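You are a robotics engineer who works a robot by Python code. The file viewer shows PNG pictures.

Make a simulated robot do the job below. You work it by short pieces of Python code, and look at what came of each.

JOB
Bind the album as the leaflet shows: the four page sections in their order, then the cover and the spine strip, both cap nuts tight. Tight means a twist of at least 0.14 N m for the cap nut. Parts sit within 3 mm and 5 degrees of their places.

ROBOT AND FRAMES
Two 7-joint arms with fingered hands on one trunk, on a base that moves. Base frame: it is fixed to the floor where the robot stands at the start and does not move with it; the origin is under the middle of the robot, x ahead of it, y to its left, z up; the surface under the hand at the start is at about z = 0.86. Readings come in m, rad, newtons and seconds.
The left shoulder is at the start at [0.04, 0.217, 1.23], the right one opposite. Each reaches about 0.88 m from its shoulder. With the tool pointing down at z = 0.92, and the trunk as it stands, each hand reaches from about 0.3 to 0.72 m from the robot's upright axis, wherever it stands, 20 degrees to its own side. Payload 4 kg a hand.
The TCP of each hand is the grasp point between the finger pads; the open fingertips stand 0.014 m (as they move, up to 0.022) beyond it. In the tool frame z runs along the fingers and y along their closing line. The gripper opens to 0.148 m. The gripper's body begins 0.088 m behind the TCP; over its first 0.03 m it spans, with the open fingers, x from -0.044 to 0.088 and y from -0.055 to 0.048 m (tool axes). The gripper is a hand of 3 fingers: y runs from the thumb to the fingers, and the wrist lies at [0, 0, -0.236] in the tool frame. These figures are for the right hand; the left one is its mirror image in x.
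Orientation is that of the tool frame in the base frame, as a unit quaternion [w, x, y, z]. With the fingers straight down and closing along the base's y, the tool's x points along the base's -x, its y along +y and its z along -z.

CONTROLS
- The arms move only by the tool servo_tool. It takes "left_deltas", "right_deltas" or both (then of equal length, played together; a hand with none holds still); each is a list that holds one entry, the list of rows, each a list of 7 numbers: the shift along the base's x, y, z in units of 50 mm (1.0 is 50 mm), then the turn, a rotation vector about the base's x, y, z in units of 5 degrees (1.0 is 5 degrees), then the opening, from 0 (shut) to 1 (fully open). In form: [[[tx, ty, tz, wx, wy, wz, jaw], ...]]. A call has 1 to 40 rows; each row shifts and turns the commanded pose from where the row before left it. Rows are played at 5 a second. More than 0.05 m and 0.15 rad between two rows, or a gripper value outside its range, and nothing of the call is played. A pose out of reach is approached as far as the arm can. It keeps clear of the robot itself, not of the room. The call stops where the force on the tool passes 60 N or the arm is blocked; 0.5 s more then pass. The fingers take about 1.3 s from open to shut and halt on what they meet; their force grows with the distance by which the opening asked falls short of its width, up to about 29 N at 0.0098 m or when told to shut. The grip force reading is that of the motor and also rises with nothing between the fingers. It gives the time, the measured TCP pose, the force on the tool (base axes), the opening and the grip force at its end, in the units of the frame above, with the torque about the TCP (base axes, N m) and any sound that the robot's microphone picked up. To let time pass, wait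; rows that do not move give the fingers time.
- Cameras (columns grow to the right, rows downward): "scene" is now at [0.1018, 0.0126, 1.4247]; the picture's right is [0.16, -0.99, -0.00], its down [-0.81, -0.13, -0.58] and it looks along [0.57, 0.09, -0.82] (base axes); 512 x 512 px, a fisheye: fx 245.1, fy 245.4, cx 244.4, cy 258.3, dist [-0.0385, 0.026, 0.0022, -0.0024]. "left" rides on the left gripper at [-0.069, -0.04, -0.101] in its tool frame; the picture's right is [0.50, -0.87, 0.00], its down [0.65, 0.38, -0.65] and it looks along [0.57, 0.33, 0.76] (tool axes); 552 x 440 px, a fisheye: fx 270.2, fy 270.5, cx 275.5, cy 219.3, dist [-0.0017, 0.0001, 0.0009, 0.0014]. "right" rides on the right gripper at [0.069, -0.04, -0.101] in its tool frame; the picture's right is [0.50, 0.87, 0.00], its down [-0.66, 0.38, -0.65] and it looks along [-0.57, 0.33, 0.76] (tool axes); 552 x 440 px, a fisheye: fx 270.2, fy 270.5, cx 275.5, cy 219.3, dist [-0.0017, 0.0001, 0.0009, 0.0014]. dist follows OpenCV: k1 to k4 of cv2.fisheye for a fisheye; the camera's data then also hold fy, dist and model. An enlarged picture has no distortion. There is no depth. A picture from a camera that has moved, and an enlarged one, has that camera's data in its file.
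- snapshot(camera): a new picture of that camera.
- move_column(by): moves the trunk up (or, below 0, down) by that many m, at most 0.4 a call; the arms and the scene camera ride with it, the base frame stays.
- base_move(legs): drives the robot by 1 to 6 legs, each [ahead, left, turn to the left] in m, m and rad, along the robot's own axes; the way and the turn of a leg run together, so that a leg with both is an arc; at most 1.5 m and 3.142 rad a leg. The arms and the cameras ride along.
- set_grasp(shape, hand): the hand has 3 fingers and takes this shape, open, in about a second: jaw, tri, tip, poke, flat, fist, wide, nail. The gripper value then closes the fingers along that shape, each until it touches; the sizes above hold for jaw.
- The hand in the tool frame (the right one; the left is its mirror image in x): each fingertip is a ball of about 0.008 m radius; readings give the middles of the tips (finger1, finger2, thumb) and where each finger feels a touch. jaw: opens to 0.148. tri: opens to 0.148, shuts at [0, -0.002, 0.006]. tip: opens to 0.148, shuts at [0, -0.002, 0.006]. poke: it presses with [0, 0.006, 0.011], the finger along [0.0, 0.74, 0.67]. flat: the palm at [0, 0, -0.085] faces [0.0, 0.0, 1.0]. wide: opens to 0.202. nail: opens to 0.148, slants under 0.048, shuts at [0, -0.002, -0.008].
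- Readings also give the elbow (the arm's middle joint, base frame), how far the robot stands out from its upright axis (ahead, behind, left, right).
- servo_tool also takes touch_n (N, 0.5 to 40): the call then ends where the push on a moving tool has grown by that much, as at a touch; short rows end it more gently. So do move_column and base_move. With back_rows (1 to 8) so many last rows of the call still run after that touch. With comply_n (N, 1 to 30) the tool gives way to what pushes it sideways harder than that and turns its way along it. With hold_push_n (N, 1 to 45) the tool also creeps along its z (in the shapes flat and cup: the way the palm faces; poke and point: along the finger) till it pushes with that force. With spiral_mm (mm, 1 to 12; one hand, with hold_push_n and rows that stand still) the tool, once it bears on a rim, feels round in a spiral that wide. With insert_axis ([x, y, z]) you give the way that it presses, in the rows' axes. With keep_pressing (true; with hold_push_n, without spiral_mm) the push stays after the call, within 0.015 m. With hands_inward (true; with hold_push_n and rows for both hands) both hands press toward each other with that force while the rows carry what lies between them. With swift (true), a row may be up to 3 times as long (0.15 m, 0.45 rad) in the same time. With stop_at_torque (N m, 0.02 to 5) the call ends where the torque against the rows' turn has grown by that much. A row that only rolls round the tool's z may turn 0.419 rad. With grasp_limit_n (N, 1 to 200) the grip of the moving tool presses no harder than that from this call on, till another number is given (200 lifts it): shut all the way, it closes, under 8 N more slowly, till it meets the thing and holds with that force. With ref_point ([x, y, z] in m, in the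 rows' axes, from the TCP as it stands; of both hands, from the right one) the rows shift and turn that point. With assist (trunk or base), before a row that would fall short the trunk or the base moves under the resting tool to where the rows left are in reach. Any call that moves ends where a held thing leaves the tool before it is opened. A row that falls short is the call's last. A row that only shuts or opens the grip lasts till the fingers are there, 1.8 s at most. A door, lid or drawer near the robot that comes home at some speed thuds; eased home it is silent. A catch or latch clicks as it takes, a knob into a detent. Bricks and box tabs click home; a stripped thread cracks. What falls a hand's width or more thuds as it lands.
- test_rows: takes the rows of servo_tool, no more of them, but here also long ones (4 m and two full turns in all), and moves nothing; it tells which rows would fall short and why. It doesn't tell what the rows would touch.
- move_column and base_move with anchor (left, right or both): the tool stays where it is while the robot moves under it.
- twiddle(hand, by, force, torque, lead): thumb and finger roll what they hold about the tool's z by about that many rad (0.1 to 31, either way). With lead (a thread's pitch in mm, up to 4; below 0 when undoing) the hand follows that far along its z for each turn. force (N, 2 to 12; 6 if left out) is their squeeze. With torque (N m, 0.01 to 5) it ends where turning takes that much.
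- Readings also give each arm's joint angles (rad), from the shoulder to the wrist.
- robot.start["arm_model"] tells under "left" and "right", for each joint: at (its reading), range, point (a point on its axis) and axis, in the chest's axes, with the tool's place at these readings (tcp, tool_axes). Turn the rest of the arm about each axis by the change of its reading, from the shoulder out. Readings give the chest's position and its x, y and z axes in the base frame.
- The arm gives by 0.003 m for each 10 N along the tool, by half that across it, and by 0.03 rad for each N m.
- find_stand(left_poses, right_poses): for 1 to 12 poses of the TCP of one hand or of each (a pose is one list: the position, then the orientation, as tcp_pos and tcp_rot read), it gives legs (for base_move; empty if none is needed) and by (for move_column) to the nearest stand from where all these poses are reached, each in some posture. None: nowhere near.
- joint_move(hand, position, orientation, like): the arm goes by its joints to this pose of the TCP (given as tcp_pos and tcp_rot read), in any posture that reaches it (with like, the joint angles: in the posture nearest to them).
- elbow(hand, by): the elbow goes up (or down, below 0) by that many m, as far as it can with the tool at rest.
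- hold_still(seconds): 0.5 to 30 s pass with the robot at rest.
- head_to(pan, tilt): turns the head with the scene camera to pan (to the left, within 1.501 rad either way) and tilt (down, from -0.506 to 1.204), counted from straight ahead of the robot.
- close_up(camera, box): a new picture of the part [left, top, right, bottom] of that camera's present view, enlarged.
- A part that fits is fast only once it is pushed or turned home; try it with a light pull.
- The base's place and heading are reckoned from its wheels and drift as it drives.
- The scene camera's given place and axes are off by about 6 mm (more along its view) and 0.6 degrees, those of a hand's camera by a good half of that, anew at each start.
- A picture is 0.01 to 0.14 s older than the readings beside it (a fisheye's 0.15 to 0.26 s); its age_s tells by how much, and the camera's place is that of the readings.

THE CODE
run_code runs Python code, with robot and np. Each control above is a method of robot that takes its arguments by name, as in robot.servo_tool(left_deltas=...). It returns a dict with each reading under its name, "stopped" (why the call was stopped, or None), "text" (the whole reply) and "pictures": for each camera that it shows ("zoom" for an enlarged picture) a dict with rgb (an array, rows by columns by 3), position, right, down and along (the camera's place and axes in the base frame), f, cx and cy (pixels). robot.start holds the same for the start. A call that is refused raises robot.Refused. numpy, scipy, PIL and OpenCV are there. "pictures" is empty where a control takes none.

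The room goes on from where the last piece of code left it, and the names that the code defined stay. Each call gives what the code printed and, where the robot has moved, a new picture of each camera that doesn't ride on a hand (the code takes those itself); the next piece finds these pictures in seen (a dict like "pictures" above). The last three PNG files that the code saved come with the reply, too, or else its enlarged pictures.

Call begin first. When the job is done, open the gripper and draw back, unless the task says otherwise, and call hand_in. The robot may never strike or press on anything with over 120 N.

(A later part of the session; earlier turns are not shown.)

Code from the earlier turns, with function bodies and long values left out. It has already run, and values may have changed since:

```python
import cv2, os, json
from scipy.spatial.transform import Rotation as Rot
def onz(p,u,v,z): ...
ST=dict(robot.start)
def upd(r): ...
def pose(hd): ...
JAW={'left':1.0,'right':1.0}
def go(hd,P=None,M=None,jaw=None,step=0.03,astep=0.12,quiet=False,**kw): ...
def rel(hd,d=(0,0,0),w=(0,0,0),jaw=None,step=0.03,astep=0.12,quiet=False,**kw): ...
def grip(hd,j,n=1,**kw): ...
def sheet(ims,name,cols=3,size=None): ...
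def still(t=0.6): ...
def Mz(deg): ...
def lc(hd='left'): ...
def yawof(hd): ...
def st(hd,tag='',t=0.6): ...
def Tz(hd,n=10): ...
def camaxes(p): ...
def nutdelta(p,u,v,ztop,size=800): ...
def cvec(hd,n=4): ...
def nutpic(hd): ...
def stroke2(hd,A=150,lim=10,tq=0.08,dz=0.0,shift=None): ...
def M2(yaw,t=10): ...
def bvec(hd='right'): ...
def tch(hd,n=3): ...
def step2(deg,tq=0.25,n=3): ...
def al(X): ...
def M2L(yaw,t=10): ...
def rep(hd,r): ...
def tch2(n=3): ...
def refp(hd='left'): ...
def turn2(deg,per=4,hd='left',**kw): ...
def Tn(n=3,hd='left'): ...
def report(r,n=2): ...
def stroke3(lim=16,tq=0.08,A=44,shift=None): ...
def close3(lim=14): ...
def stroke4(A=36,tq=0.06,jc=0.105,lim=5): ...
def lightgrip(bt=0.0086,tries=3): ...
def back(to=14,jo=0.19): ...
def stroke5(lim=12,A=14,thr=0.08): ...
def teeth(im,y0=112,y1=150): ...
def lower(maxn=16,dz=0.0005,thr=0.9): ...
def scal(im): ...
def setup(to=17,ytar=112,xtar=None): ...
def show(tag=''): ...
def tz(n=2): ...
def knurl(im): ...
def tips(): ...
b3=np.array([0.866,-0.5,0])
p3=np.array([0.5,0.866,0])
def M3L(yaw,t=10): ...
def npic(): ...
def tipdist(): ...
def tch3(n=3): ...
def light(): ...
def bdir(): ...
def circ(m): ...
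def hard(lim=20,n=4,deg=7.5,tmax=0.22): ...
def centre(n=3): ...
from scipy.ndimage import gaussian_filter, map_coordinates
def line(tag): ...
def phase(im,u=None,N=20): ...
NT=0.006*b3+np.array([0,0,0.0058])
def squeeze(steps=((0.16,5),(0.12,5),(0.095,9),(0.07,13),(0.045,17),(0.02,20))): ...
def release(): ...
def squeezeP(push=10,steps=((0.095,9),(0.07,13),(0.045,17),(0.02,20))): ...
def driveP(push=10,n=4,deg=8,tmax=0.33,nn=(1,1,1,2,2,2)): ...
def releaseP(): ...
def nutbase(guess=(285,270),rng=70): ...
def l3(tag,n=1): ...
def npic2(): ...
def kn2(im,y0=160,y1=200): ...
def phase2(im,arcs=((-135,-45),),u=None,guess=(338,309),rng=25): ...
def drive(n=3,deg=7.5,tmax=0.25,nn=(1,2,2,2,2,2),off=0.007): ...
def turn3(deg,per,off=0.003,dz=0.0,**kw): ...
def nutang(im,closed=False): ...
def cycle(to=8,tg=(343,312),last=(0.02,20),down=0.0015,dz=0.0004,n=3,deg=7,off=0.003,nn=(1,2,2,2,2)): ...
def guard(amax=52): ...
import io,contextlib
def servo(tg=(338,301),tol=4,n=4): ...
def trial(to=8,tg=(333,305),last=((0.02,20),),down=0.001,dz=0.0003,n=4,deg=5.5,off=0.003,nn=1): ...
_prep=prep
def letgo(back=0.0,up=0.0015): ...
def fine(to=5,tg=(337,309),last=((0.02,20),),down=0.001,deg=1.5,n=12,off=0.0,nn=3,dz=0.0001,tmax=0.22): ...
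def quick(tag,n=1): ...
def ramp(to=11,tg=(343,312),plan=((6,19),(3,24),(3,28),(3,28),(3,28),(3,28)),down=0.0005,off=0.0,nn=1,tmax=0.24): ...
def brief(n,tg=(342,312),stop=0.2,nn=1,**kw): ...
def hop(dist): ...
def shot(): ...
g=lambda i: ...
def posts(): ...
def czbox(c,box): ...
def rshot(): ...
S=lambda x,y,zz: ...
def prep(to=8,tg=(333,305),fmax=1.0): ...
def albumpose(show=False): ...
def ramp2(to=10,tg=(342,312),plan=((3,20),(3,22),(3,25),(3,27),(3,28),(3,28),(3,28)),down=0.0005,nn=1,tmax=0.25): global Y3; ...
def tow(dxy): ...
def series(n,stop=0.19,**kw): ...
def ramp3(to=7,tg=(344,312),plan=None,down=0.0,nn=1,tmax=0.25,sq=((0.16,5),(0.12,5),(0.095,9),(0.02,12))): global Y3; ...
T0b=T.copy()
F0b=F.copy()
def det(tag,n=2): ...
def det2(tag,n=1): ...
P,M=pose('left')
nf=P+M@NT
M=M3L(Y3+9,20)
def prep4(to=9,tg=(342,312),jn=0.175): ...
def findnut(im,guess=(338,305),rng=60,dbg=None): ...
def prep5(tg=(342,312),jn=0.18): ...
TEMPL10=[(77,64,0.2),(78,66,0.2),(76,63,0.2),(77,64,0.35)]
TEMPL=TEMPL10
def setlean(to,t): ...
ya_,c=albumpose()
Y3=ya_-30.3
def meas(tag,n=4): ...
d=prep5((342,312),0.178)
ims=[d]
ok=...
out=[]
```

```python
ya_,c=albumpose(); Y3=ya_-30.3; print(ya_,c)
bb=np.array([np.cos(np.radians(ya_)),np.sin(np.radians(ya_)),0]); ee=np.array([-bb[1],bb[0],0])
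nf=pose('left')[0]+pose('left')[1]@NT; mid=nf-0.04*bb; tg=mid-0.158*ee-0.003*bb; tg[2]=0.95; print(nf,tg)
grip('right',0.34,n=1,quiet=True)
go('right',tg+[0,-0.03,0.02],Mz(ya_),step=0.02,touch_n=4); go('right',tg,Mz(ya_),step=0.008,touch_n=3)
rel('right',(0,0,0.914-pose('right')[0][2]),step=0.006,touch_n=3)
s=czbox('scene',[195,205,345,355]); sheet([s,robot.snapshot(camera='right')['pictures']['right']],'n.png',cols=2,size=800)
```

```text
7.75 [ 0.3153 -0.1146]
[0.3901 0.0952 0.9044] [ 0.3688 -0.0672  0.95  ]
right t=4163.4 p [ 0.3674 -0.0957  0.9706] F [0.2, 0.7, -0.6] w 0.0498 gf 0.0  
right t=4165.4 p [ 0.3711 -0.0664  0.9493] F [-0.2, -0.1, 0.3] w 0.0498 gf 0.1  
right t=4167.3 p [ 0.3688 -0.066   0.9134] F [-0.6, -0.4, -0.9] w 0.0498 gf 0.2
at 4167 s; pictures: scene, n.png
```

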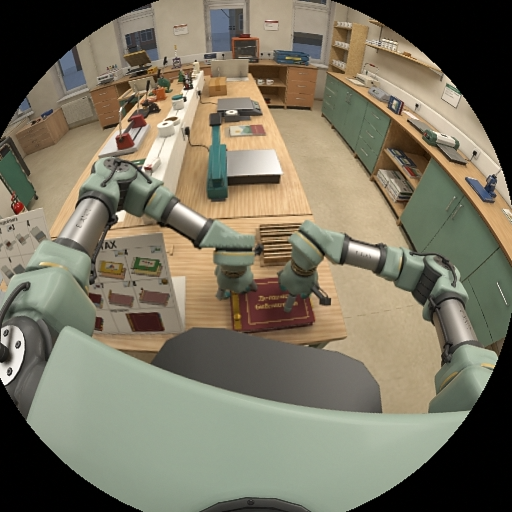

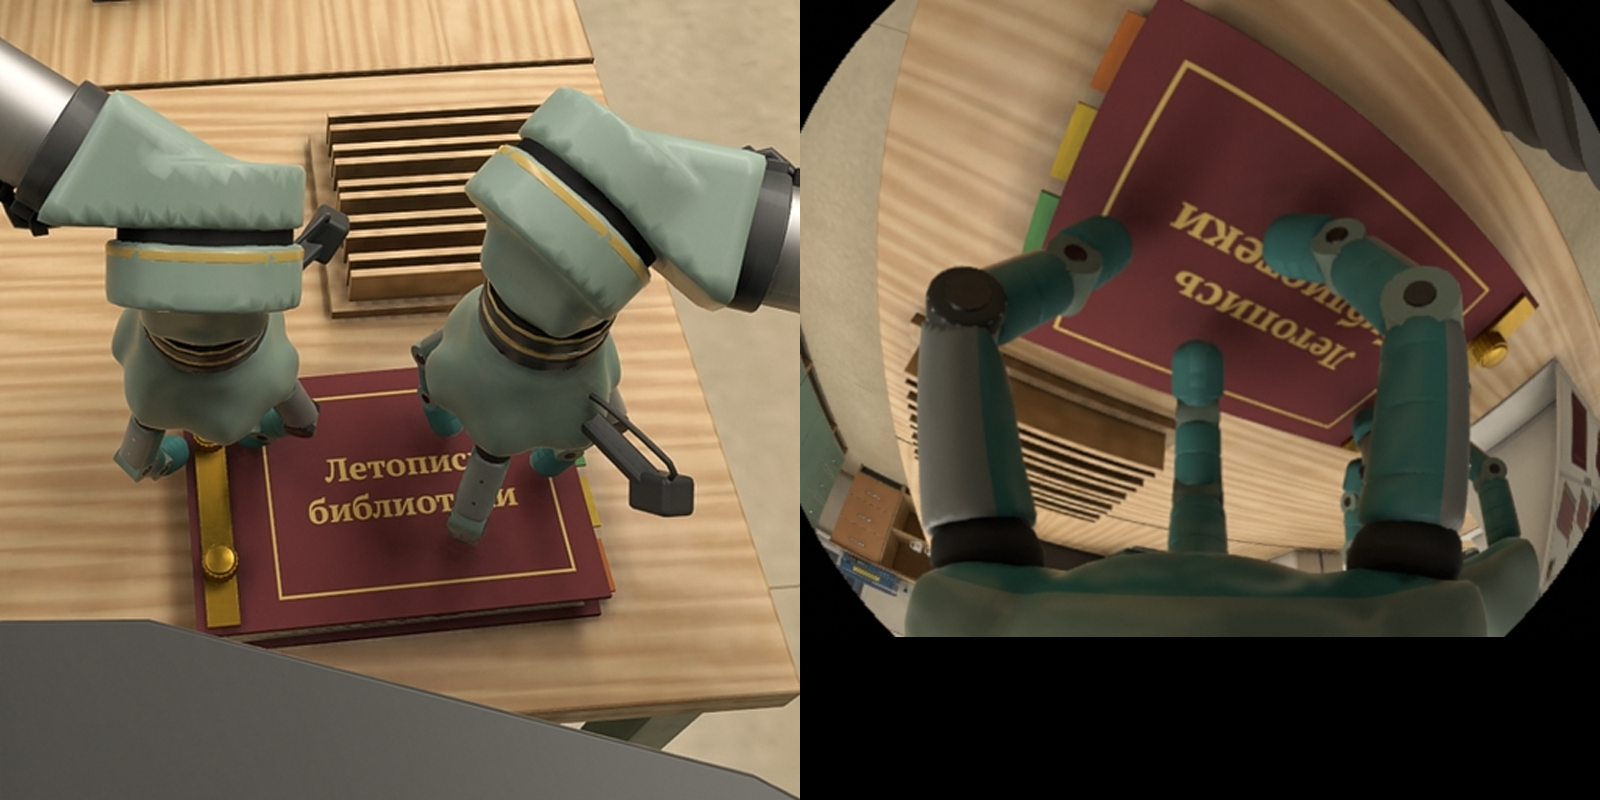

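```python
u0=findnut(npic()); print(u0)
rel('right',(0,0,-0.014),step=0.0015,touch_n=3,quiet=True); st('right')
r=grip('right',0.34,n=10,quiet=True,hold_push_n=12,keep_pressing=True); st('right'); print(findnut(npic()))
r=grip('right',0.34,n=8,quiet=True,hold_push_n=28,keep_pressing=True); st('right'); print(findnut(npic()))
for k in range(3):
    upd(robot.hold_still(seconds=2)); print(findnut(npic()),ST['right_mean force'],pose('right')[0])
```

```text
[347.  294.5]
right t=4169.3 p [ 0.3688 -0.068   0.907 ] F [-0.8, 0.2, 2.0] w 0.0507 gf 0.1 [[0.0291, 0.0144, 0.0154], None, None] STOP:stopped in row 8 (right hand): the force on the tool changed by as much as was asked; the commanded pose now lies on the row's line, as far along as the tool got
 p [ 0.3689 -0.0681  0.9073] yaw 7.7 F [0.29, -0.29, 1.66] Tz 0.01 w 0.0502 gf 0.0 touch [(32.0, 15.3), None, None] j7 2.129 
 p [ 0.3707 -0.0662  0.9054] yaw 7.8 F [-0.1, -0.2, 12.66] Tz -0.01 w 0.0514 gf 2.3 touch None j7 2.128 
[326.  297.5]
 p [ 0.3731 -0.0657  0.9034] yaw 7.8 F [-0.64, -1.0, 27.77] Tz -0.01 w 0.0512 gf 2.2 touch None j7 2.124 
[282.5 306.5]
[278. 323.] [-0.05, -0.8, 27.39] [ 0.372  -0.067   0.9039]
[291.5 324.5] [-0.3, -0.78, 27.77] [ 0.3718 -0.0668  0.9036]
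[281. 359.] [-0.19, -0.82, 27.89] [ 0.3718 -0.067   0.9037]
at 4184 s; pictures: scene, 7428_zoom.png, 7430_zoom.png, 7432_zoom.png
```

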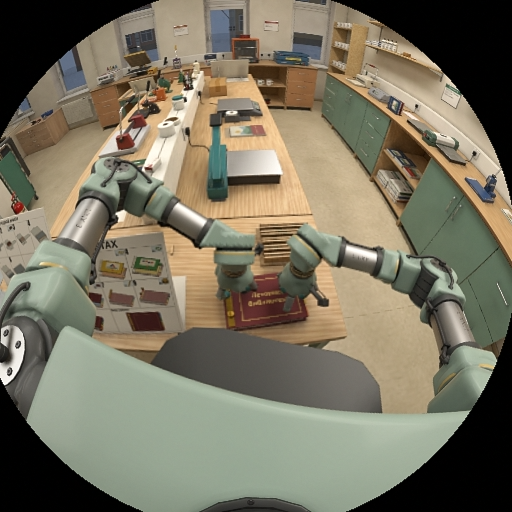

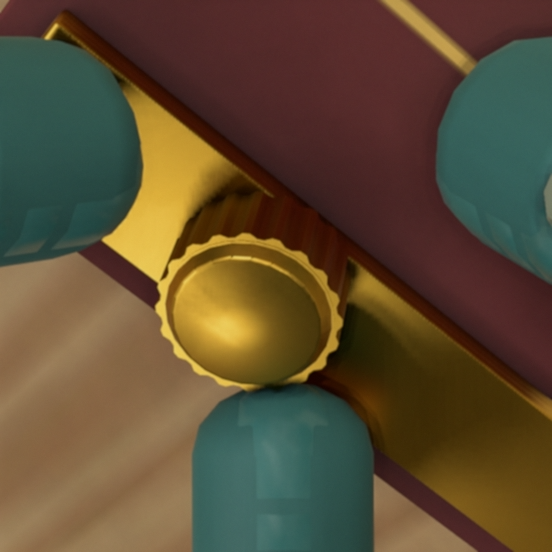

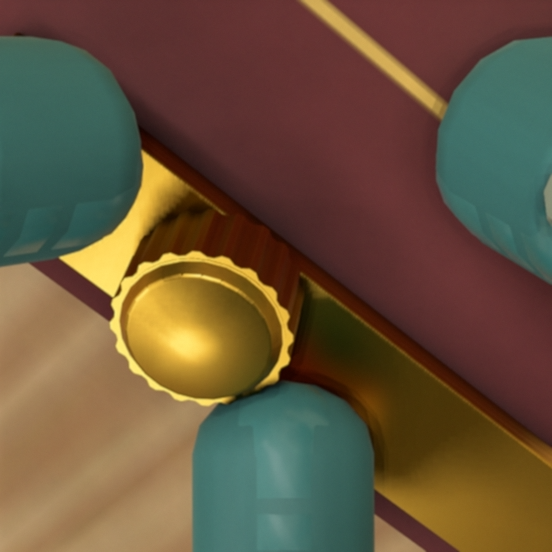

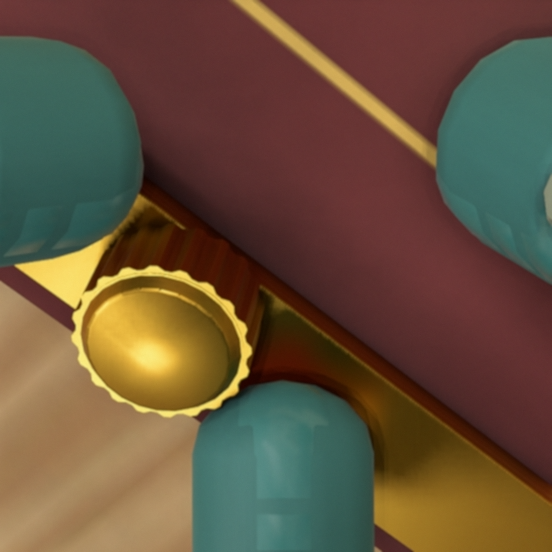

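```python
r=upd(robot.servo_tool(right_deltas=[[[0,0,0.2,0,0,0,0.34]]*3],left_deltas=[[[0,0,0.15,0,0,0,float(JAW['left'])]]*3])); print(r['stopped'])
rel('right',(0,0,0.04),step=0.015,quiet=True); go('right',np.array([0.40,-0.20,1.0]),Mz(6),step=0.025,jaw=0.3,quiet=True)
st('left'); print(albumpose(True))
a=robot.snapshot(camera='left')['pictures']['left']; s=czbox('scene',[195,205,345,355]); sheet([a,s],'n.png',cols=2,size=800)
```

```text
None
 p [0.3953 0.0952 0.9357] yaw -11.4 F [0.16, -0.19, -0.08] Tz 0.0 w 0.0346 gf 0.0 touch None j7 -0.246 
(np.float64(11.0), array([ 0.3344, -0.0911]))
at 4193 s; pictures: scene, s.png, n.png
```

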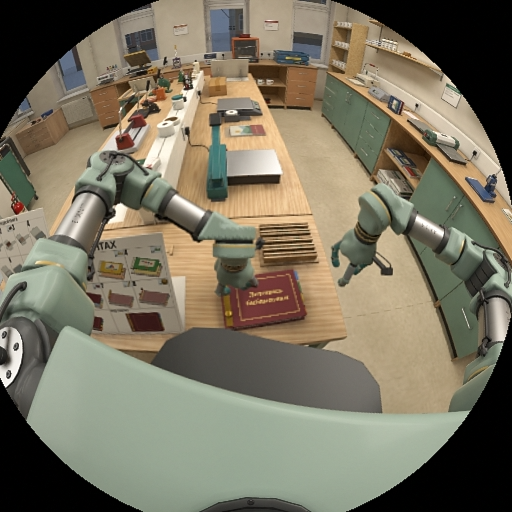

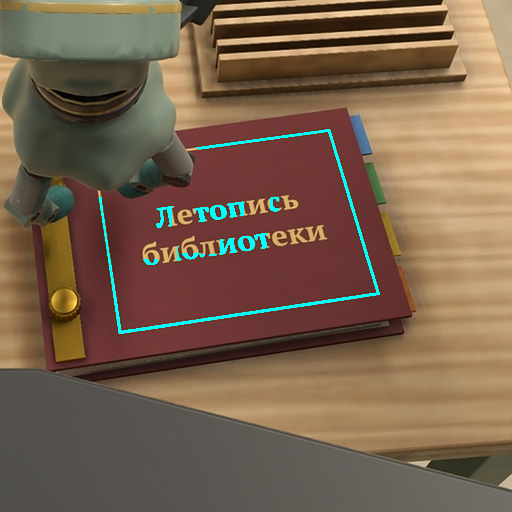

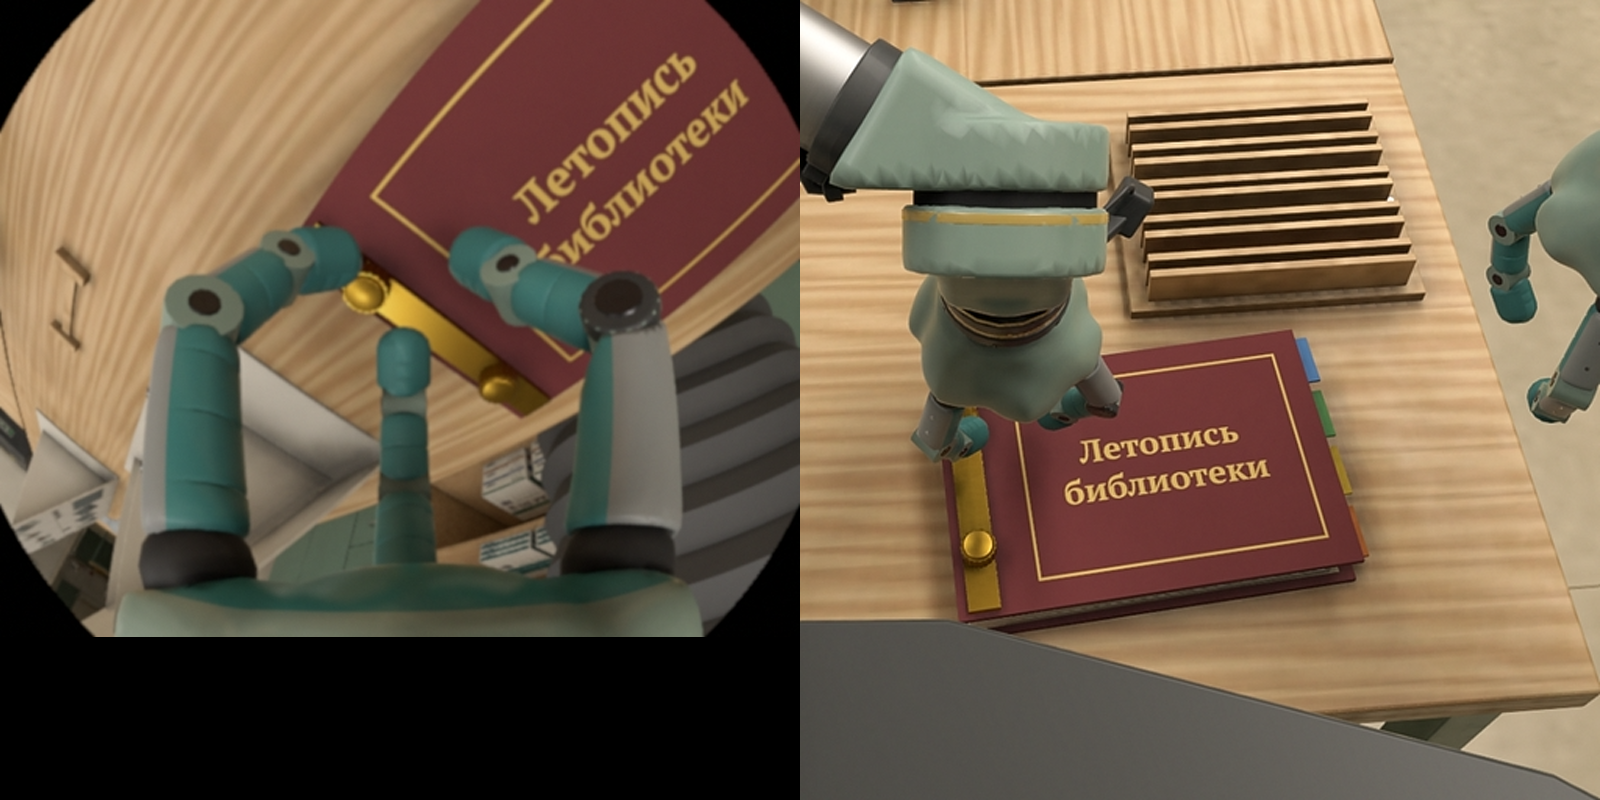

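```python
k=800/552; X=onz(a,365/k,293/k,0.9058); print(X)
ya_,c=albumpose(); Y3=ya_-30.3
M=M3L(Y3+6); tgp=np.array([X[0]+0.0065,X[1]+0.002,0.936]); grip('left',0.21,n=1,quiet=True); go('left',tgp,M,step=0.008,astep=0.06,quiet=True); cl=lc()
assert min(cl)>0.088
rel('left',(0,0,0.919-pose('left')[0][2]),step=0.005,touch_n=3,quiet=True); d0=servo((343,255),tol=7,n=4)
rel('left',(0,0,0.913-pose('left')[0][2]),step=0.003,touch_n=3,quiet=True); st('left'); lc()
d=prep(6,(332,305)); A=nutang(npic()); print('rel to album',(A-ya_+10)%20-10)
sheet([d0,d],'n.png',cols=2)
```

```text
[0.3945 0.1223 0.9058]
  clear upper/fore/hand [0.174, 0.115, 0.128] elbow [0.3991, 0.3604, 1.3001] [1.504, 0.578, -2.1, 2.126, -2.524, 1.461, -0.298]
 p [0.4009 0.123  0.9143] yaw -12.8 F [-0.35, -0.35, -0.08] Tz -0.01 w 0.0303 gf 0.1 touch None j7 -0.293 
  clear upper/fore/hand [0.158, 0.1, 0.13] elbow [0.3995, 0.3531, 1.2836] [1.457, 0.564, -2.108, 2.08, -2.552, 1.435, -0.293]
prep yaw -13.3 [0.4015 0.1266 0.9091] [-0.1 -0.2 -0.2]
     nut px [332. 306.] rel -2.7 abs 9.4 (q 34)
   final F [-0.4  0.1  0.4] [332. 309.] q 30
     nut px [333.5 306. ] rel -3.4 abs 10.1 (q 30)
rel to album -0.9445474087796004
at 4223 s; pictures: scene, n.png
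```

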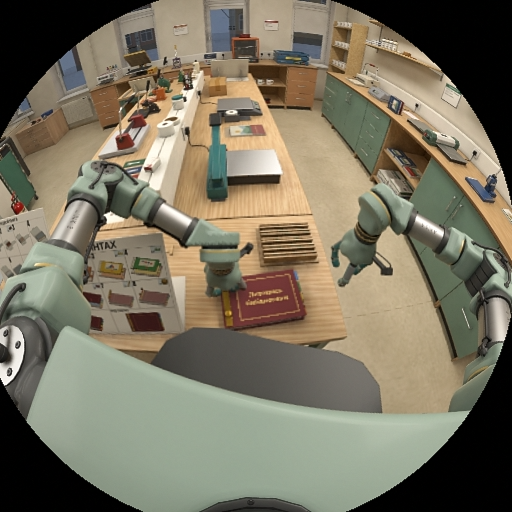

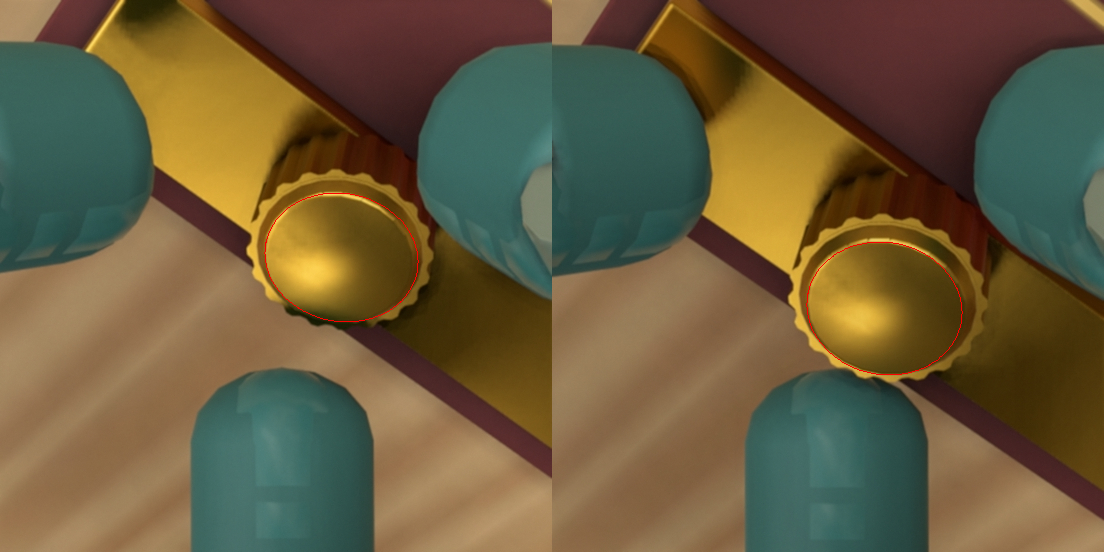

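```python
tow((-0.011,-0.023))
print(findnut(npic()))
```

```text
prep yaw -19.3 [0.4013 0.1247 0.9089] [0.1 0.4 0.9]
     nut px [332. 303.] rel -9.4 abs 10.1 (q 28)
   final F [0.1 0.  0.9] [332. 303.] q 30
  j 0.16 gf 1.8 td 31.8 [-0.4, 0.5, -0.1];  j 0.12 gf 4.9 td 30.6 [-1.4, 0.6, -0.5];  j 0.095 gf 3.2 td 30.6 [-0.6, 0.0, 0.3];
tow z 0.9096 gf 6.1 F [1.46, 3.72, 1.31] Tz 0.01 R [12.9 17.  16.4] tz [3.6 5.6 5.4] ang [149.  33. -89.] c [(8.1, 6.4), (11.3, 6.0), (9.6, 5.0)]
(np.float64(11.25), array([ 0.3295, -0.1103])) [0.3917 0.1026 0.9087]
  clear upper/fore/hand [0.154, 0.103, 0.148] elbow [0.4034, 0.3335, 1.2787] [1.449, 0.506, -2.119, 2.079, -2.571, 1.428, -0.335]
[287. 302.]
at 4245 s; pictures: scene, 7550_zoom.png, 7560_zoom.png, 7561_zoom.png
```

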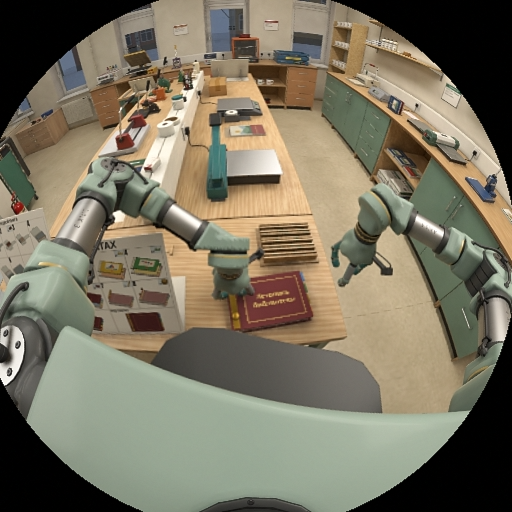

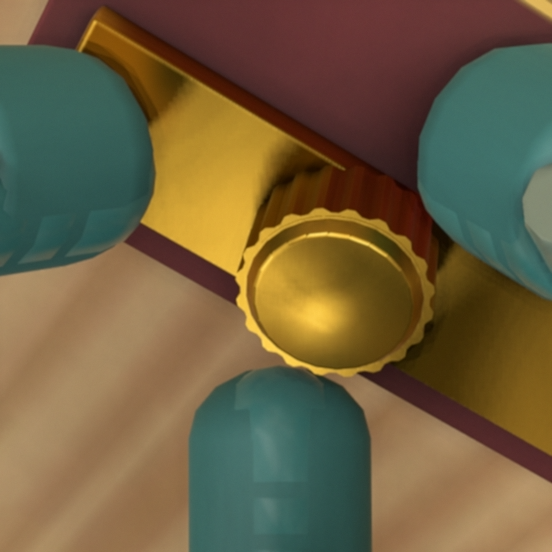

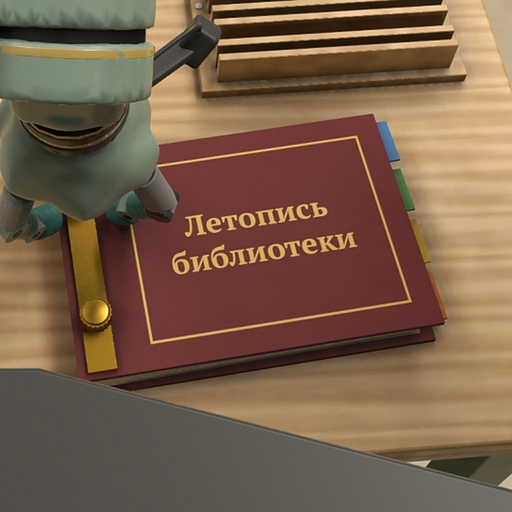

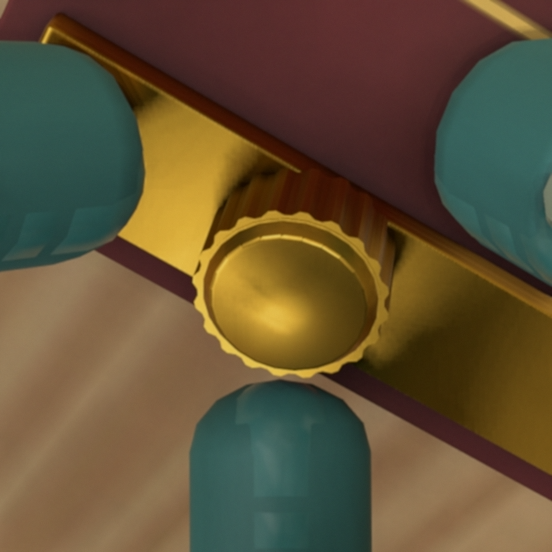

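```python
LOG=[]
def relang(n=2):
    ya,c=albumpose(); As=[]
    for i in range(n):
        u,p,m=phase2(npic(),((-135,-50),),rng=45); As.append(((yawof('left')-p-ya+10)%20-10,m))
    return round(float(np.mean([x[0] for x in As])),1),round(As[0][1]),ya,c.round(3)
def fast(to=12,tg=(342,312),pre=((0.14,5),(0.095,8)),L=18,jaw=0.02,deg=24,per=6,dz=0.0,off=0.0):
    global Y3
    ya_,c=albumpose(); Y3=ya_-30.3
    with contextlib.redirect_stdout(io.StringIO()): d=prep(to,tg)
    a0=relang(); print('start',a0,pose('left')[0].round(4),'Fz',ST['left_mean force'][2]); ims=[d]
    for j,lim in pre:
        r=grip('left',j,n=1,quiet=True,grasp_limit_n=lim)
        if not guard(): print('  slipped early'); ims+=[npic(),letgo(0,0.001)]; return ims,None
    JAW['left']=jaw
    r=turn3(-deg,per,off=off,dz=-dz,grasp_limit_n=L,stop_at_torque=0.3); print('  end T0 %.2f td %.1f'%(ST['left_wrist_torque'][2],tipdist()),r['stopped'] or '')
    t,F=meas('end',3); ims.append(npic()); good=guard(55) and tipdist()>25.5
    with contextlib.redirect_stdout(io.StringIO()): ims.append(letgo(0,0.001))
    a1=relang(); print('  after',a1); LOG.append((to,tg,L,t,good,a0[0],a1[0]))
    return ims,(t,good)
allim=[]
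for L in (16,20):
    ims,o=fast(L=L); allim+=ims
sheet(allim,'n.png',cols=3,size=400); lc()
```

```text
start (-1.9, 20, np.float64(11.25), array([ 0.329, -0.112])) [0.3942 0.1043 0.9107] Fz 0.42
  end T0 0.02 td 19.3 
  end     yaw -12.4 T -0.010 [-0.02  0.02 -0.02] Fb -3.6 Fp -1.9 Fz 4.3 gf 9.0 td 13.9 R [8. 5. 9.] tz [4. 1. 4.] ang [-178.   97.  -94.] cz [nan nan nan]
  after (-2.3, 17, np.float64(13.25), array([ 0.33 , -0.109]))
start (-3.2, 23, np.float64(13.0), array([ 0.329, -0.109])) [0.387  0.1082 0.9092] Fz -0.05
  end T0 0.03 td 14.9 
  end     yaw -12.1 T -0.022 [-0.03 -0.02 -0.02] Fb -3.3 Fp -1.0 Fz 2.9 gf 4.3 td 13.9 R [ 8.  5. 10.] tz [5. 4. 6.] ang [163.  56. -87.] cz [nan nan nan]
  after (-0.1, 16, np.float64(15.5), array([ 0.328, -0.107]))
  clear upper/fore/hand [0.164, 0.107, 0.138] elbow [0.4042, 0.3424, 1.2899] [1.473, 0.529, -2.162, 2.115, -2.59, 1.374, -0.452]
at 4300 s; pictures: scene, n.png
```

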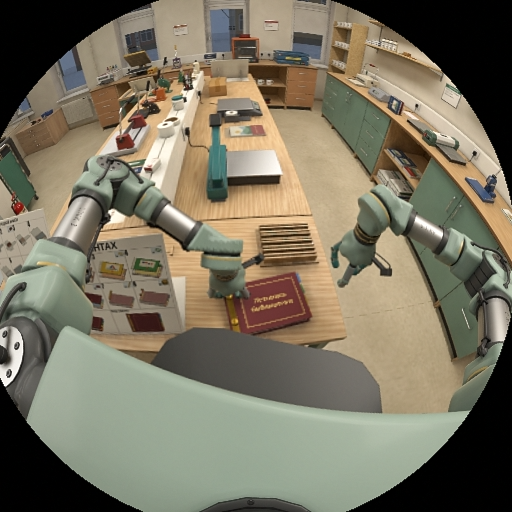

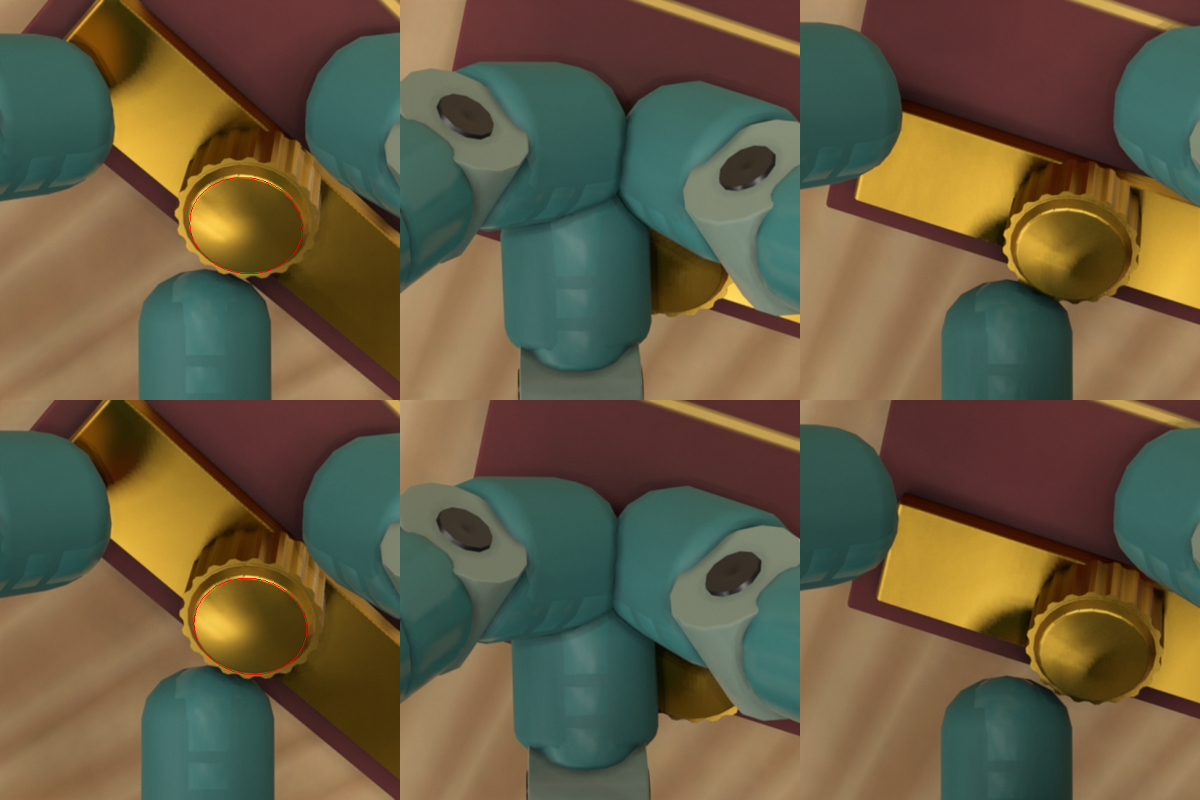

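```python
ya_,c=albumpose(); Y3=ya_-30.3
with contextlib.redirect_stdout(io.StringIO()): tow((0.008,-0.009))
print(albumpose())
def setpose(to,t=10,roll=0):
    P,M=pose('left'); v=NT+0.003*b3; nf=P+M@v; M=M3L(Y3+to,t); b=M@b3; b[2]=0; b/=np.linalg.norm(b)
    M1=Rot.from_rotvec(b*np.radians(roll)).as_matrix()@M
    if roll and ((M1@p3)[2]>0)!=(roll>0): M1=Rot.from_rotvec(-b*np.radians(roll)).as_matrix()@M   # roll>0: thumb side down
    go('left',nf-M1@v,M1,step=0.005,astep=0.07,quiet=True); still(0.5)
def trial2(to=9,tg=(341,311),roll=0,lean=10,extra=0.001,jn=0.18,sq=((0.14,5),(0.095,9),(0.07,13),(0.045,17),(0.02,19)),plan=((3,19),(3,21),(3,24),(3,27),(3,28),(3,28),(3,28)),tmax=0.25,nn=1):
    global Y3
    ya_,c=albumpose(); Y3=ya_-30.3
    grip('left',0.24,n=1,quiet=True,grasp_limit_n=8); grip('left',0.21,n=1,quiet=True); still(0.5)
    assert tipdist()>36.5
    if pose('left')[0][2]<0.9115: rel('left',(0,0,0.9125-pose('left')[0][2]),quiet=True)
    setpose(to,lean,roll)
    with contextlib.redirect_stdout(io.StringIO()):
        servo((tg[0],tg[1]-14),tol=6,n=5); d=prep5(tg,jn)
    a0=relang(1); F1=ST['left_mean force'][2]
    if extra: rel('left',(0,0,-extra),quiet=True)
    still(0.5); tc=ST.get('left_touch'); print('TRIAL to',to,tg,'roll',roll,'extra',extra,a0,'z %.4f'%pose('left')[0][2],'Fz',F1,ST['left_mean force'][2],[None if x is None else round(x[2]*1e3) for x in tc] if tc else None)
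    ims=[d]; out=[]; ok=True; log=[]
    for j,lim in sq:
        r=grip('left',j,n=1,quiet=True,grasp_limit_n=lim); tc=r.get('left_touch') or [None]*3; tp=np.array(ST['left_fingertips'])*1e3
        log.append('%d:gf%.0f td%.1f Fz%.1f tz%.0f/%.0f cz%s'%(lim,ST['left_finger_force'],tipdist(),ST['left_force'][2],tp[1,2],tp[2,2],'/'.join('-' if x is None else '%.0f'%(x[2]*1e3) for x in tc)))
        if r['stopped'] or not guard() or tipdist()<25.5: ok=False; break
    print('   ',' | '.join(log)); ims.append(npic())
    if ok:
        for dg,lim in plan:
            r=turn3(-dg,3,off=0.0,grasp_limit_n=lim); t0=ST['left_wrist_torque'][2]; t,F,im=quick('T0 %.2f'%t0,nn); out.append(t)
            if not guard(55) or r['stopped'] or t>tmax or (max(out)>0.09 and t<max(out)-0.09): break
    ims.append(npic())
    with contextlib.redirect_stdout(io.StringIO()): ims.append(letgo(0,0.001+extra))
    print('    after',relang(1)); return ims,out
allim=[]
for kw in (dict(roll=3,extra=0.0015),dict(roll=0,extra=0.002)):
    ims,out=trial2(**kw); allim+=ims
sheet(allim,'n.png',cols=4,size=400); lc()
```

```text
(np.float64(13.5), array([ 0.3285, -0.1142]))
TRIAL to 9 (341, 311) roll 3 extra 0.0015 (-3.5, 25, np.float64(13.25), array([ 0.328, -0.114])) z 0.9090 Fz 2.23 2.96 [None, None, 15]
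    5:gf4 td28.9 Fz0.6 tz5/6 cz-/5/8 | 9:gf4 td28.9 Fz0.1 tz5/6 cz-/5/6 | 13:gf6 td25.0 Fz1.8 tz5/4 cz-/9/4
    after (5.9, 19, np.float64(13.25), array([ 0.328, -0.113]))
TRIAL to 9 (341, 311) roll 0 extra 0.002 (5.6, 23, np.float64(13.25), array([ 0.329, -0.113])) z 0.9122 Fz 1.55 1.53 [None, 8, None]
    5:gf5 td30.9 Fz1.1 tz4/3 cz-/8/8 | 9:gf5 td30.9 Fz1.8 tz4/3 cz-/8/7 | 13:gf6 td30.9 Fz0.3 tz4/3 cz-/8/8 | 17:gf5 td30.9 Fz1.2 tz4/3 cz-/7/8 | 19:gf5 td30.9 Fz1.1 tz4/3 cz-/8/8
  T0 -0.04 yaw 6.5 T 0.030 Fb 1.5 Fp 2.8 Fz 1.9 gf 5 td 30.5 a2 35 px [338.5 306.5] cz [nan 8.1 8.7]
  T0 0.01 yaw 3.6 T 0.051 Fb 2.0 Fp 3.1 Fz 1.8 gf 5 td 30.5 a2 35 px [338.5 308. ] cz [nan 7.8 7.7]
  T0 0.03 yaw 0.6 T 0.024 Fb 2.3 Fp 3.6 Fz 3.5 gf 5 td 29.4 a2 35 px [332.5 305. ] cz [nan 8.4 8.1]
  T0 0.05 yaw -2.7 T 0.027 Fb 2.1 Fp 2.3 Fz 2.2 gf 5 td 29.4 a2 35 px [340. 302.] cz [nan 8.2 8.9]
  T0 -0.01 yaw -5.5 T 0.039 Fb 2.5 Fp 2.6 Fz 3.0 gf 5 td 29.4 a2 35 px [337.  306.5] cz [nan 8.1 7.7]
  T0 -0.03 yaw -8.5 T 0.008 Fb 0.5 Fp 2.4 Fz 3.1 gf 5 td 27.3 a2 39 px [352. 299.] cz [ nan 10.2  8.7]
  T0 0.04 yaw -11.6 T 0.082 Fb 1.9 Fp 3.2 Fz 3.6 gf 16 td 24.7 a2 47 px [358. 305.] cz [ nan 11.5  9. ]
    after (8.1, 16, np.float64(13.5), array([ 0.327, -0.114]))
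  clear upper/fore/hand [0.168, 0.113, 0.146] elbow [0.4041, 0.3399, 1.2912] [1.48, 0.52, -2.133, 2.11, -2.562, 1.389, -0.468]
at 4392 s; pictures: scene, n.png
```

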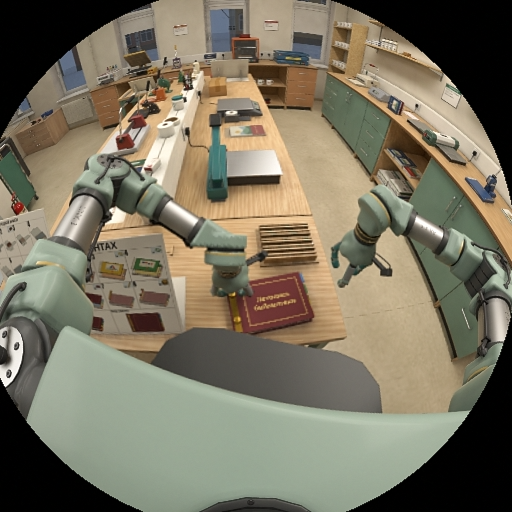

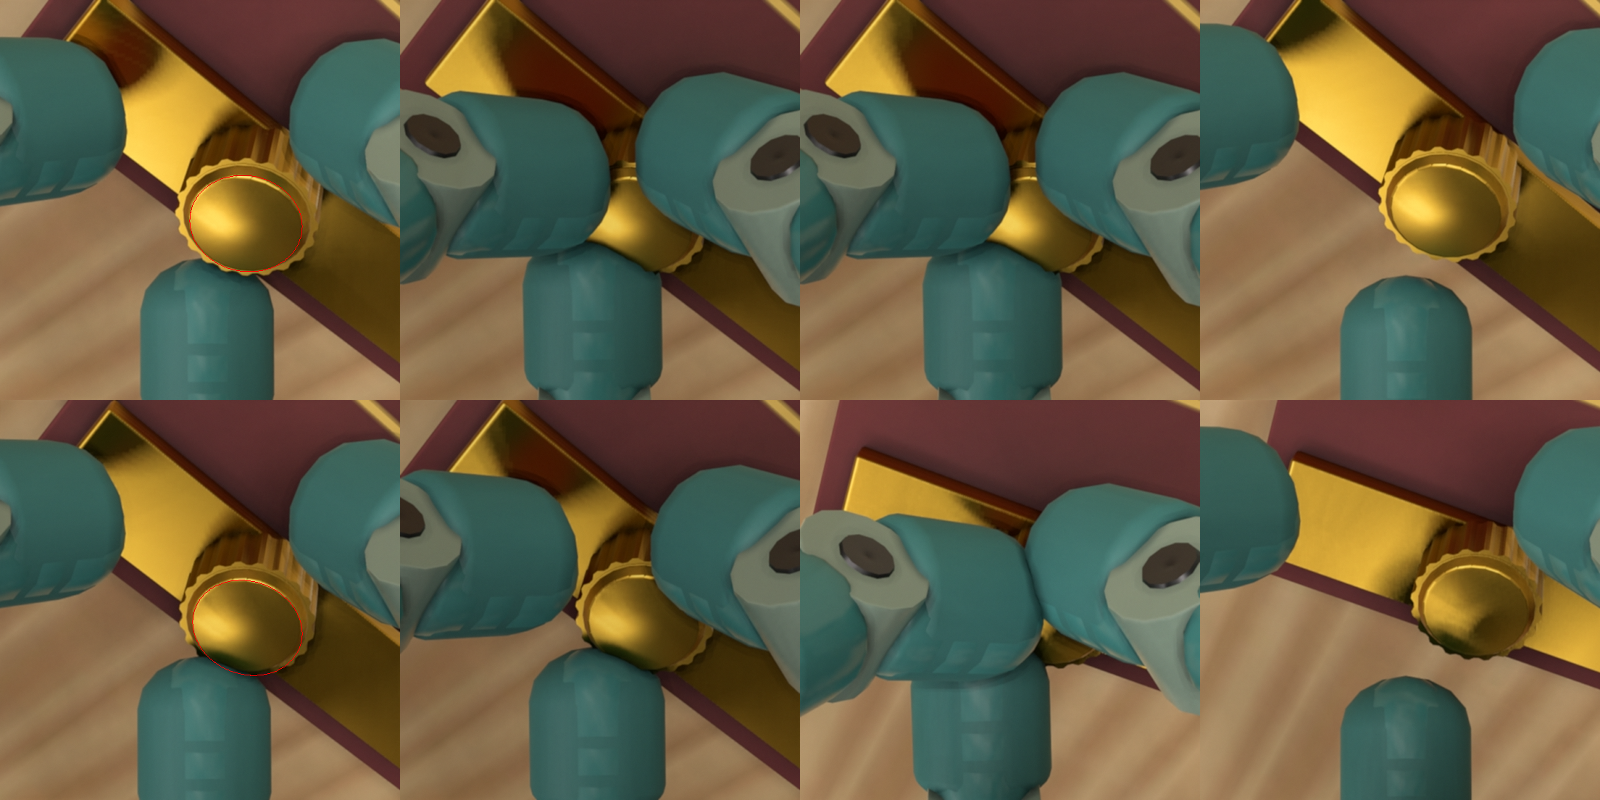

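```python
ya_,c=albumpose(); Y3=ya_-30.3
grip('left',0.21,n=1,quiet=True); setpose(9,10,0)
d=prep(9,(341,311)); print(relang(3)); now=npic()
def cr(im,u=None):
    u=findnut(im); x,y=int(u[0]),int(u[1]); return cv2.resize(im[y-150:y+110,x-130:x+130],(600,600),interpolation=cv2.INTER_CUBIC)
sheet([cr(allim[0]),cr(allim[3]),cr(now)],'n.png',cols=3,size=600)
```

```text
prep yaw -7.7 [0.3859 0.103  0.9114] [0.4 0.1 0.3]
     nut px [344. 312.] rel -7.0 abs 19.3 (q 21)
   final F [ 0.  0. -0.] [344. 312.] q 21
(5.9, 22, np.float64(13.5), array([ 0.328, -0.114]))
at 4425 s; pictures: scene, n.png
```

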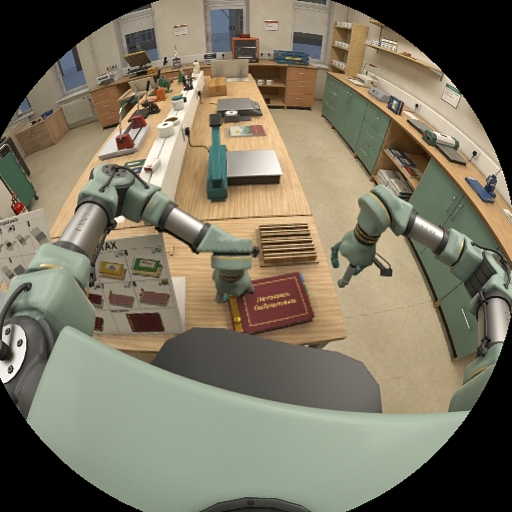

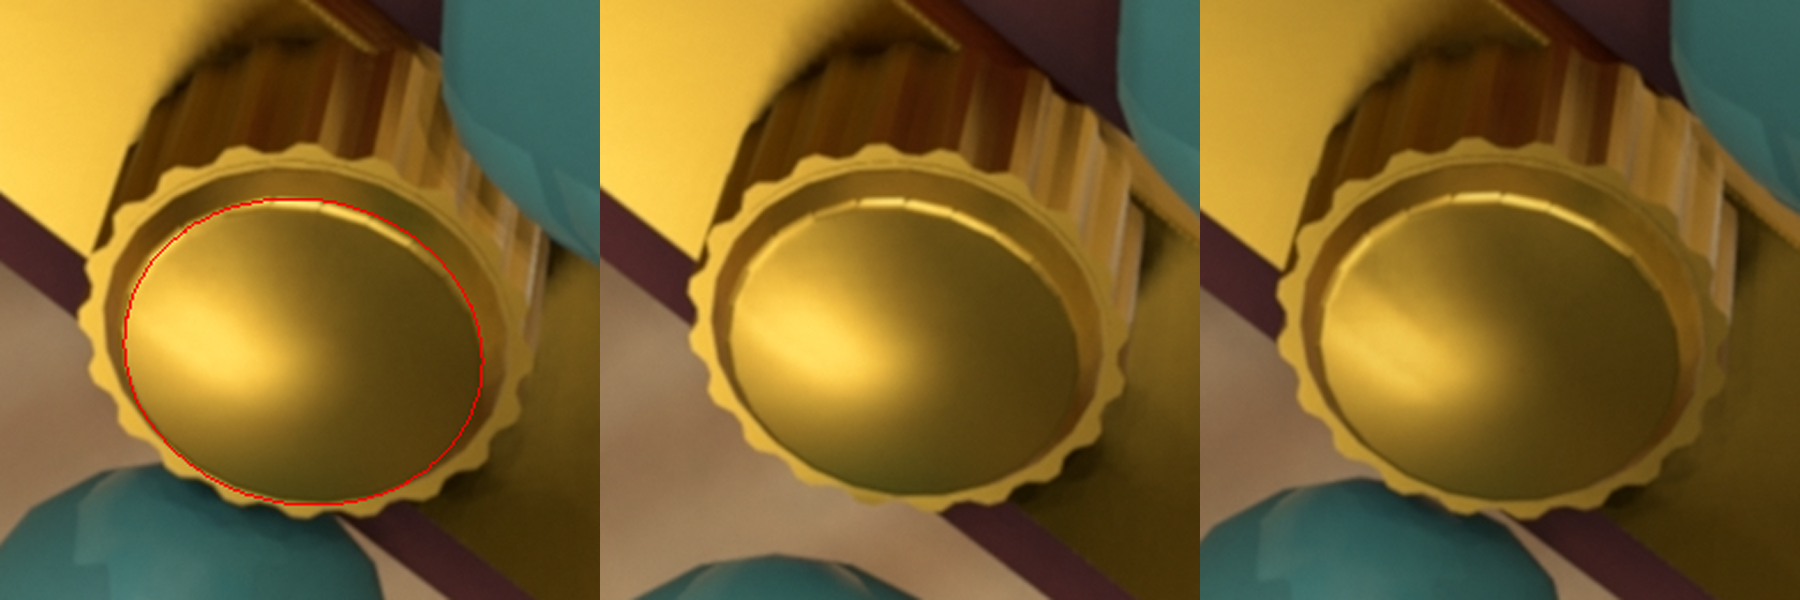

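```python
def fz(n=2):
    F=[];tcs=[]
    for i in range(n):
        r=upd(robot.hold_still(seconds=0.5)); F.append(ST['left_mean force'][2]-F0b[2]); tcs.append(r.get('left_touch'))
    return float(np.mean(F)),tcs[-1]
def seat3(tg=(342,312),pl=2.0,tol=5):
    for it in range(4):
        f,tc=fz(1)
        if f>0.5: rel('left',(0,0,0.0008+0.0006*f),quiet=True)
        servo((tg[0]+bias[0],tg[1]-7+bias[1]),tol=3,n=5); ua=findnut(npic())
        for k in range(24):
            f,tc=fz(1)
            if f>pl-0.35:
                f,tc=fz(2)
                if f>pl-0.3: break
            rel('left',(0,0,-0.0005 if f<0.6 else -0.0003),quiet=True)
        im=npic(); d=im.copy(); u=findnut(im,dbg=d); e=u-np.array(tg)
        print('   seat',it,'z %.4f f %.1f'%(pose('left')[0][2],f),ua,u,[None if x is None else round(x[2]*1e3) for x in tc] if tc else None)
        if np.linalg.norm(e)<=tol: return d,f,u
        bias[:]=np.clip(bias-0.7*e,-14,14)
    return d,f,u
bias=np.zeros(2)
def trial3(to=9,tg=(342,312),roll=0,lean=10,pl=2.0,sq=((0.16,5),(0.12,5),(0.095,9),(0.07,13),(0.045,17),(0.02,19)),plan=((3,19),(3,21),(3,24),(3,27),(3,28),(3,28),(3,28)),tmax=0.25,nn=1,down=0.0):
    global Y3
    ya_,c=albumpose(); Y3=ya_-30.3
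    grip('left',0.24,n=1,quiet=True,grasp_limit_n=8); grip('left',0.21,n=1,quiet=True); still(0.5)
    assert tipdist()>36.5
    if pose('left')[0][2]<0.9115: rel('left',(0,0,0.9125-pose('left')[0][2]),quiet=True)
    setpose(to,lean,roll); print('TRIAL to',to,tg,'roll',roll,'pl',pl)
    d,f,u=seat3(tg,pl); assert np.linalg.norm(u-np.array(tg))<10,'not seated'
    print('   angle',relang(1))
    ims=[d]; out=[]; ok=True; log=[]
    for j,lim in sq:
        if lim==19 and down: rel('left',(0,0,-down),quiet=True)
        r=grip('left',j,n=1,quiet=True,grasp_limit_n=lim); tc=r.get('left_touch') or [None]*3; tp=np.array(ST['left_fingertips'])*1e3
        log.append('%d:gf%.0f td%.1f Fz%.1f tz%.0f/%.0f cz%s'%(lim,ST['left_finger_force'],tipdist(),ST['left_force'][2],tp[1,2],tp[2,2],'/'.join('-' if x is None else '%.0f'%(x[2]*1e3) for x in tc)))
        if r['stopped'] or not guard() or tipdist()<25.5: ok=False; break
    print('   ',' | '.join(log)); ims.append(npic())
    if ok:
        for dg,lim in plan:
            r=turn3(-dg,3,off=0.0,grasp_limit_n=lim); t0=ST['left_wrist_torque'][2]; t,F,im=quick('T0 %.2f'%t0,nn); out.append(t)
            if not guard(55) or r['stopped'] or t>tmax or (max(out)>0.09 and t<max(out)-0.09): break
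    ims.append(npic())
    with contextlib.redirect_stdout(io.StringIO()): ims.append(letgo(0,0.001))
    print('    after',relang(1)); return ims,out
allim=[]
for kw in (dict(pl=2.0),):
    ims,out=trial3(**kw); allim+=ims
sheet(allim,'n.png',cols=4,size=400); lc()
```

```text
TRIAL to 9 (342, 312) roll 0 pl 2.0
   seat 0 z 0.9088 f 2.8 [344. 305.] [330.5 324.5] [None, 15, 14]
   seat 1 z 0.9097 f 1.8 [347. 296.] [354.5 300.5] [None, None, 15]
   seat 2 z 0.9086 f 3.2 [341.  306.5] [329. 317.] [None, 15, 14]
   seat 3 z 0.9093 f 1.8 [348.5 294.5] [345.5 306.5] [None, None, 14]
   angle (6.7, 16, np.float64(13.5), array([ 0.328, -0.114]))
    5:gf2 td31.5 Fz0.7 tz6/5 cz-/5/4 | 5:gf5 td31.5 Fz0.7 tz6/5 cz-/5/4 | 9:gf6 td31.1 Fz0.3 tz6/4 cz5/6/6 | 13:gf9 td29.9 Fz1.1 tz5/4 cz5/5/6 | 17:gf12 td29.9 Fz0.9 tz5/4 cz4/5/5 | 19:gf13 td28.0 Fz0.7 tz5/5 cz5/5/5
  T0 0.01 yaw 6.7 T -0.007 Fb 0.3 Fp -0.6 Fz 1.0 gf 13 td 30.6 a2 32 px [341.5 308. ] cz [4.9 5.2 4.8]
  T0 0.08 yaw 3.6 T 0.077 Fb 0.5 Fp -1.9 Fz 3.3 gf 21 td 21.7 a2 30 px [368.5 312.5] cz [10.1  9.1  9.8]
    after (6.2, 24, np.float64(13.5), array([ 0.328, -0.113]))
  clear upper/fore/hand [0.149, 0.104, 0.145] elbow [0.4016, 0.3351, 1.2736] [1.422, 0.51, -2.089, 2.093, -2.597, 1.494, -0.258]
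at 4483 s; pictures: scene, n.png
```

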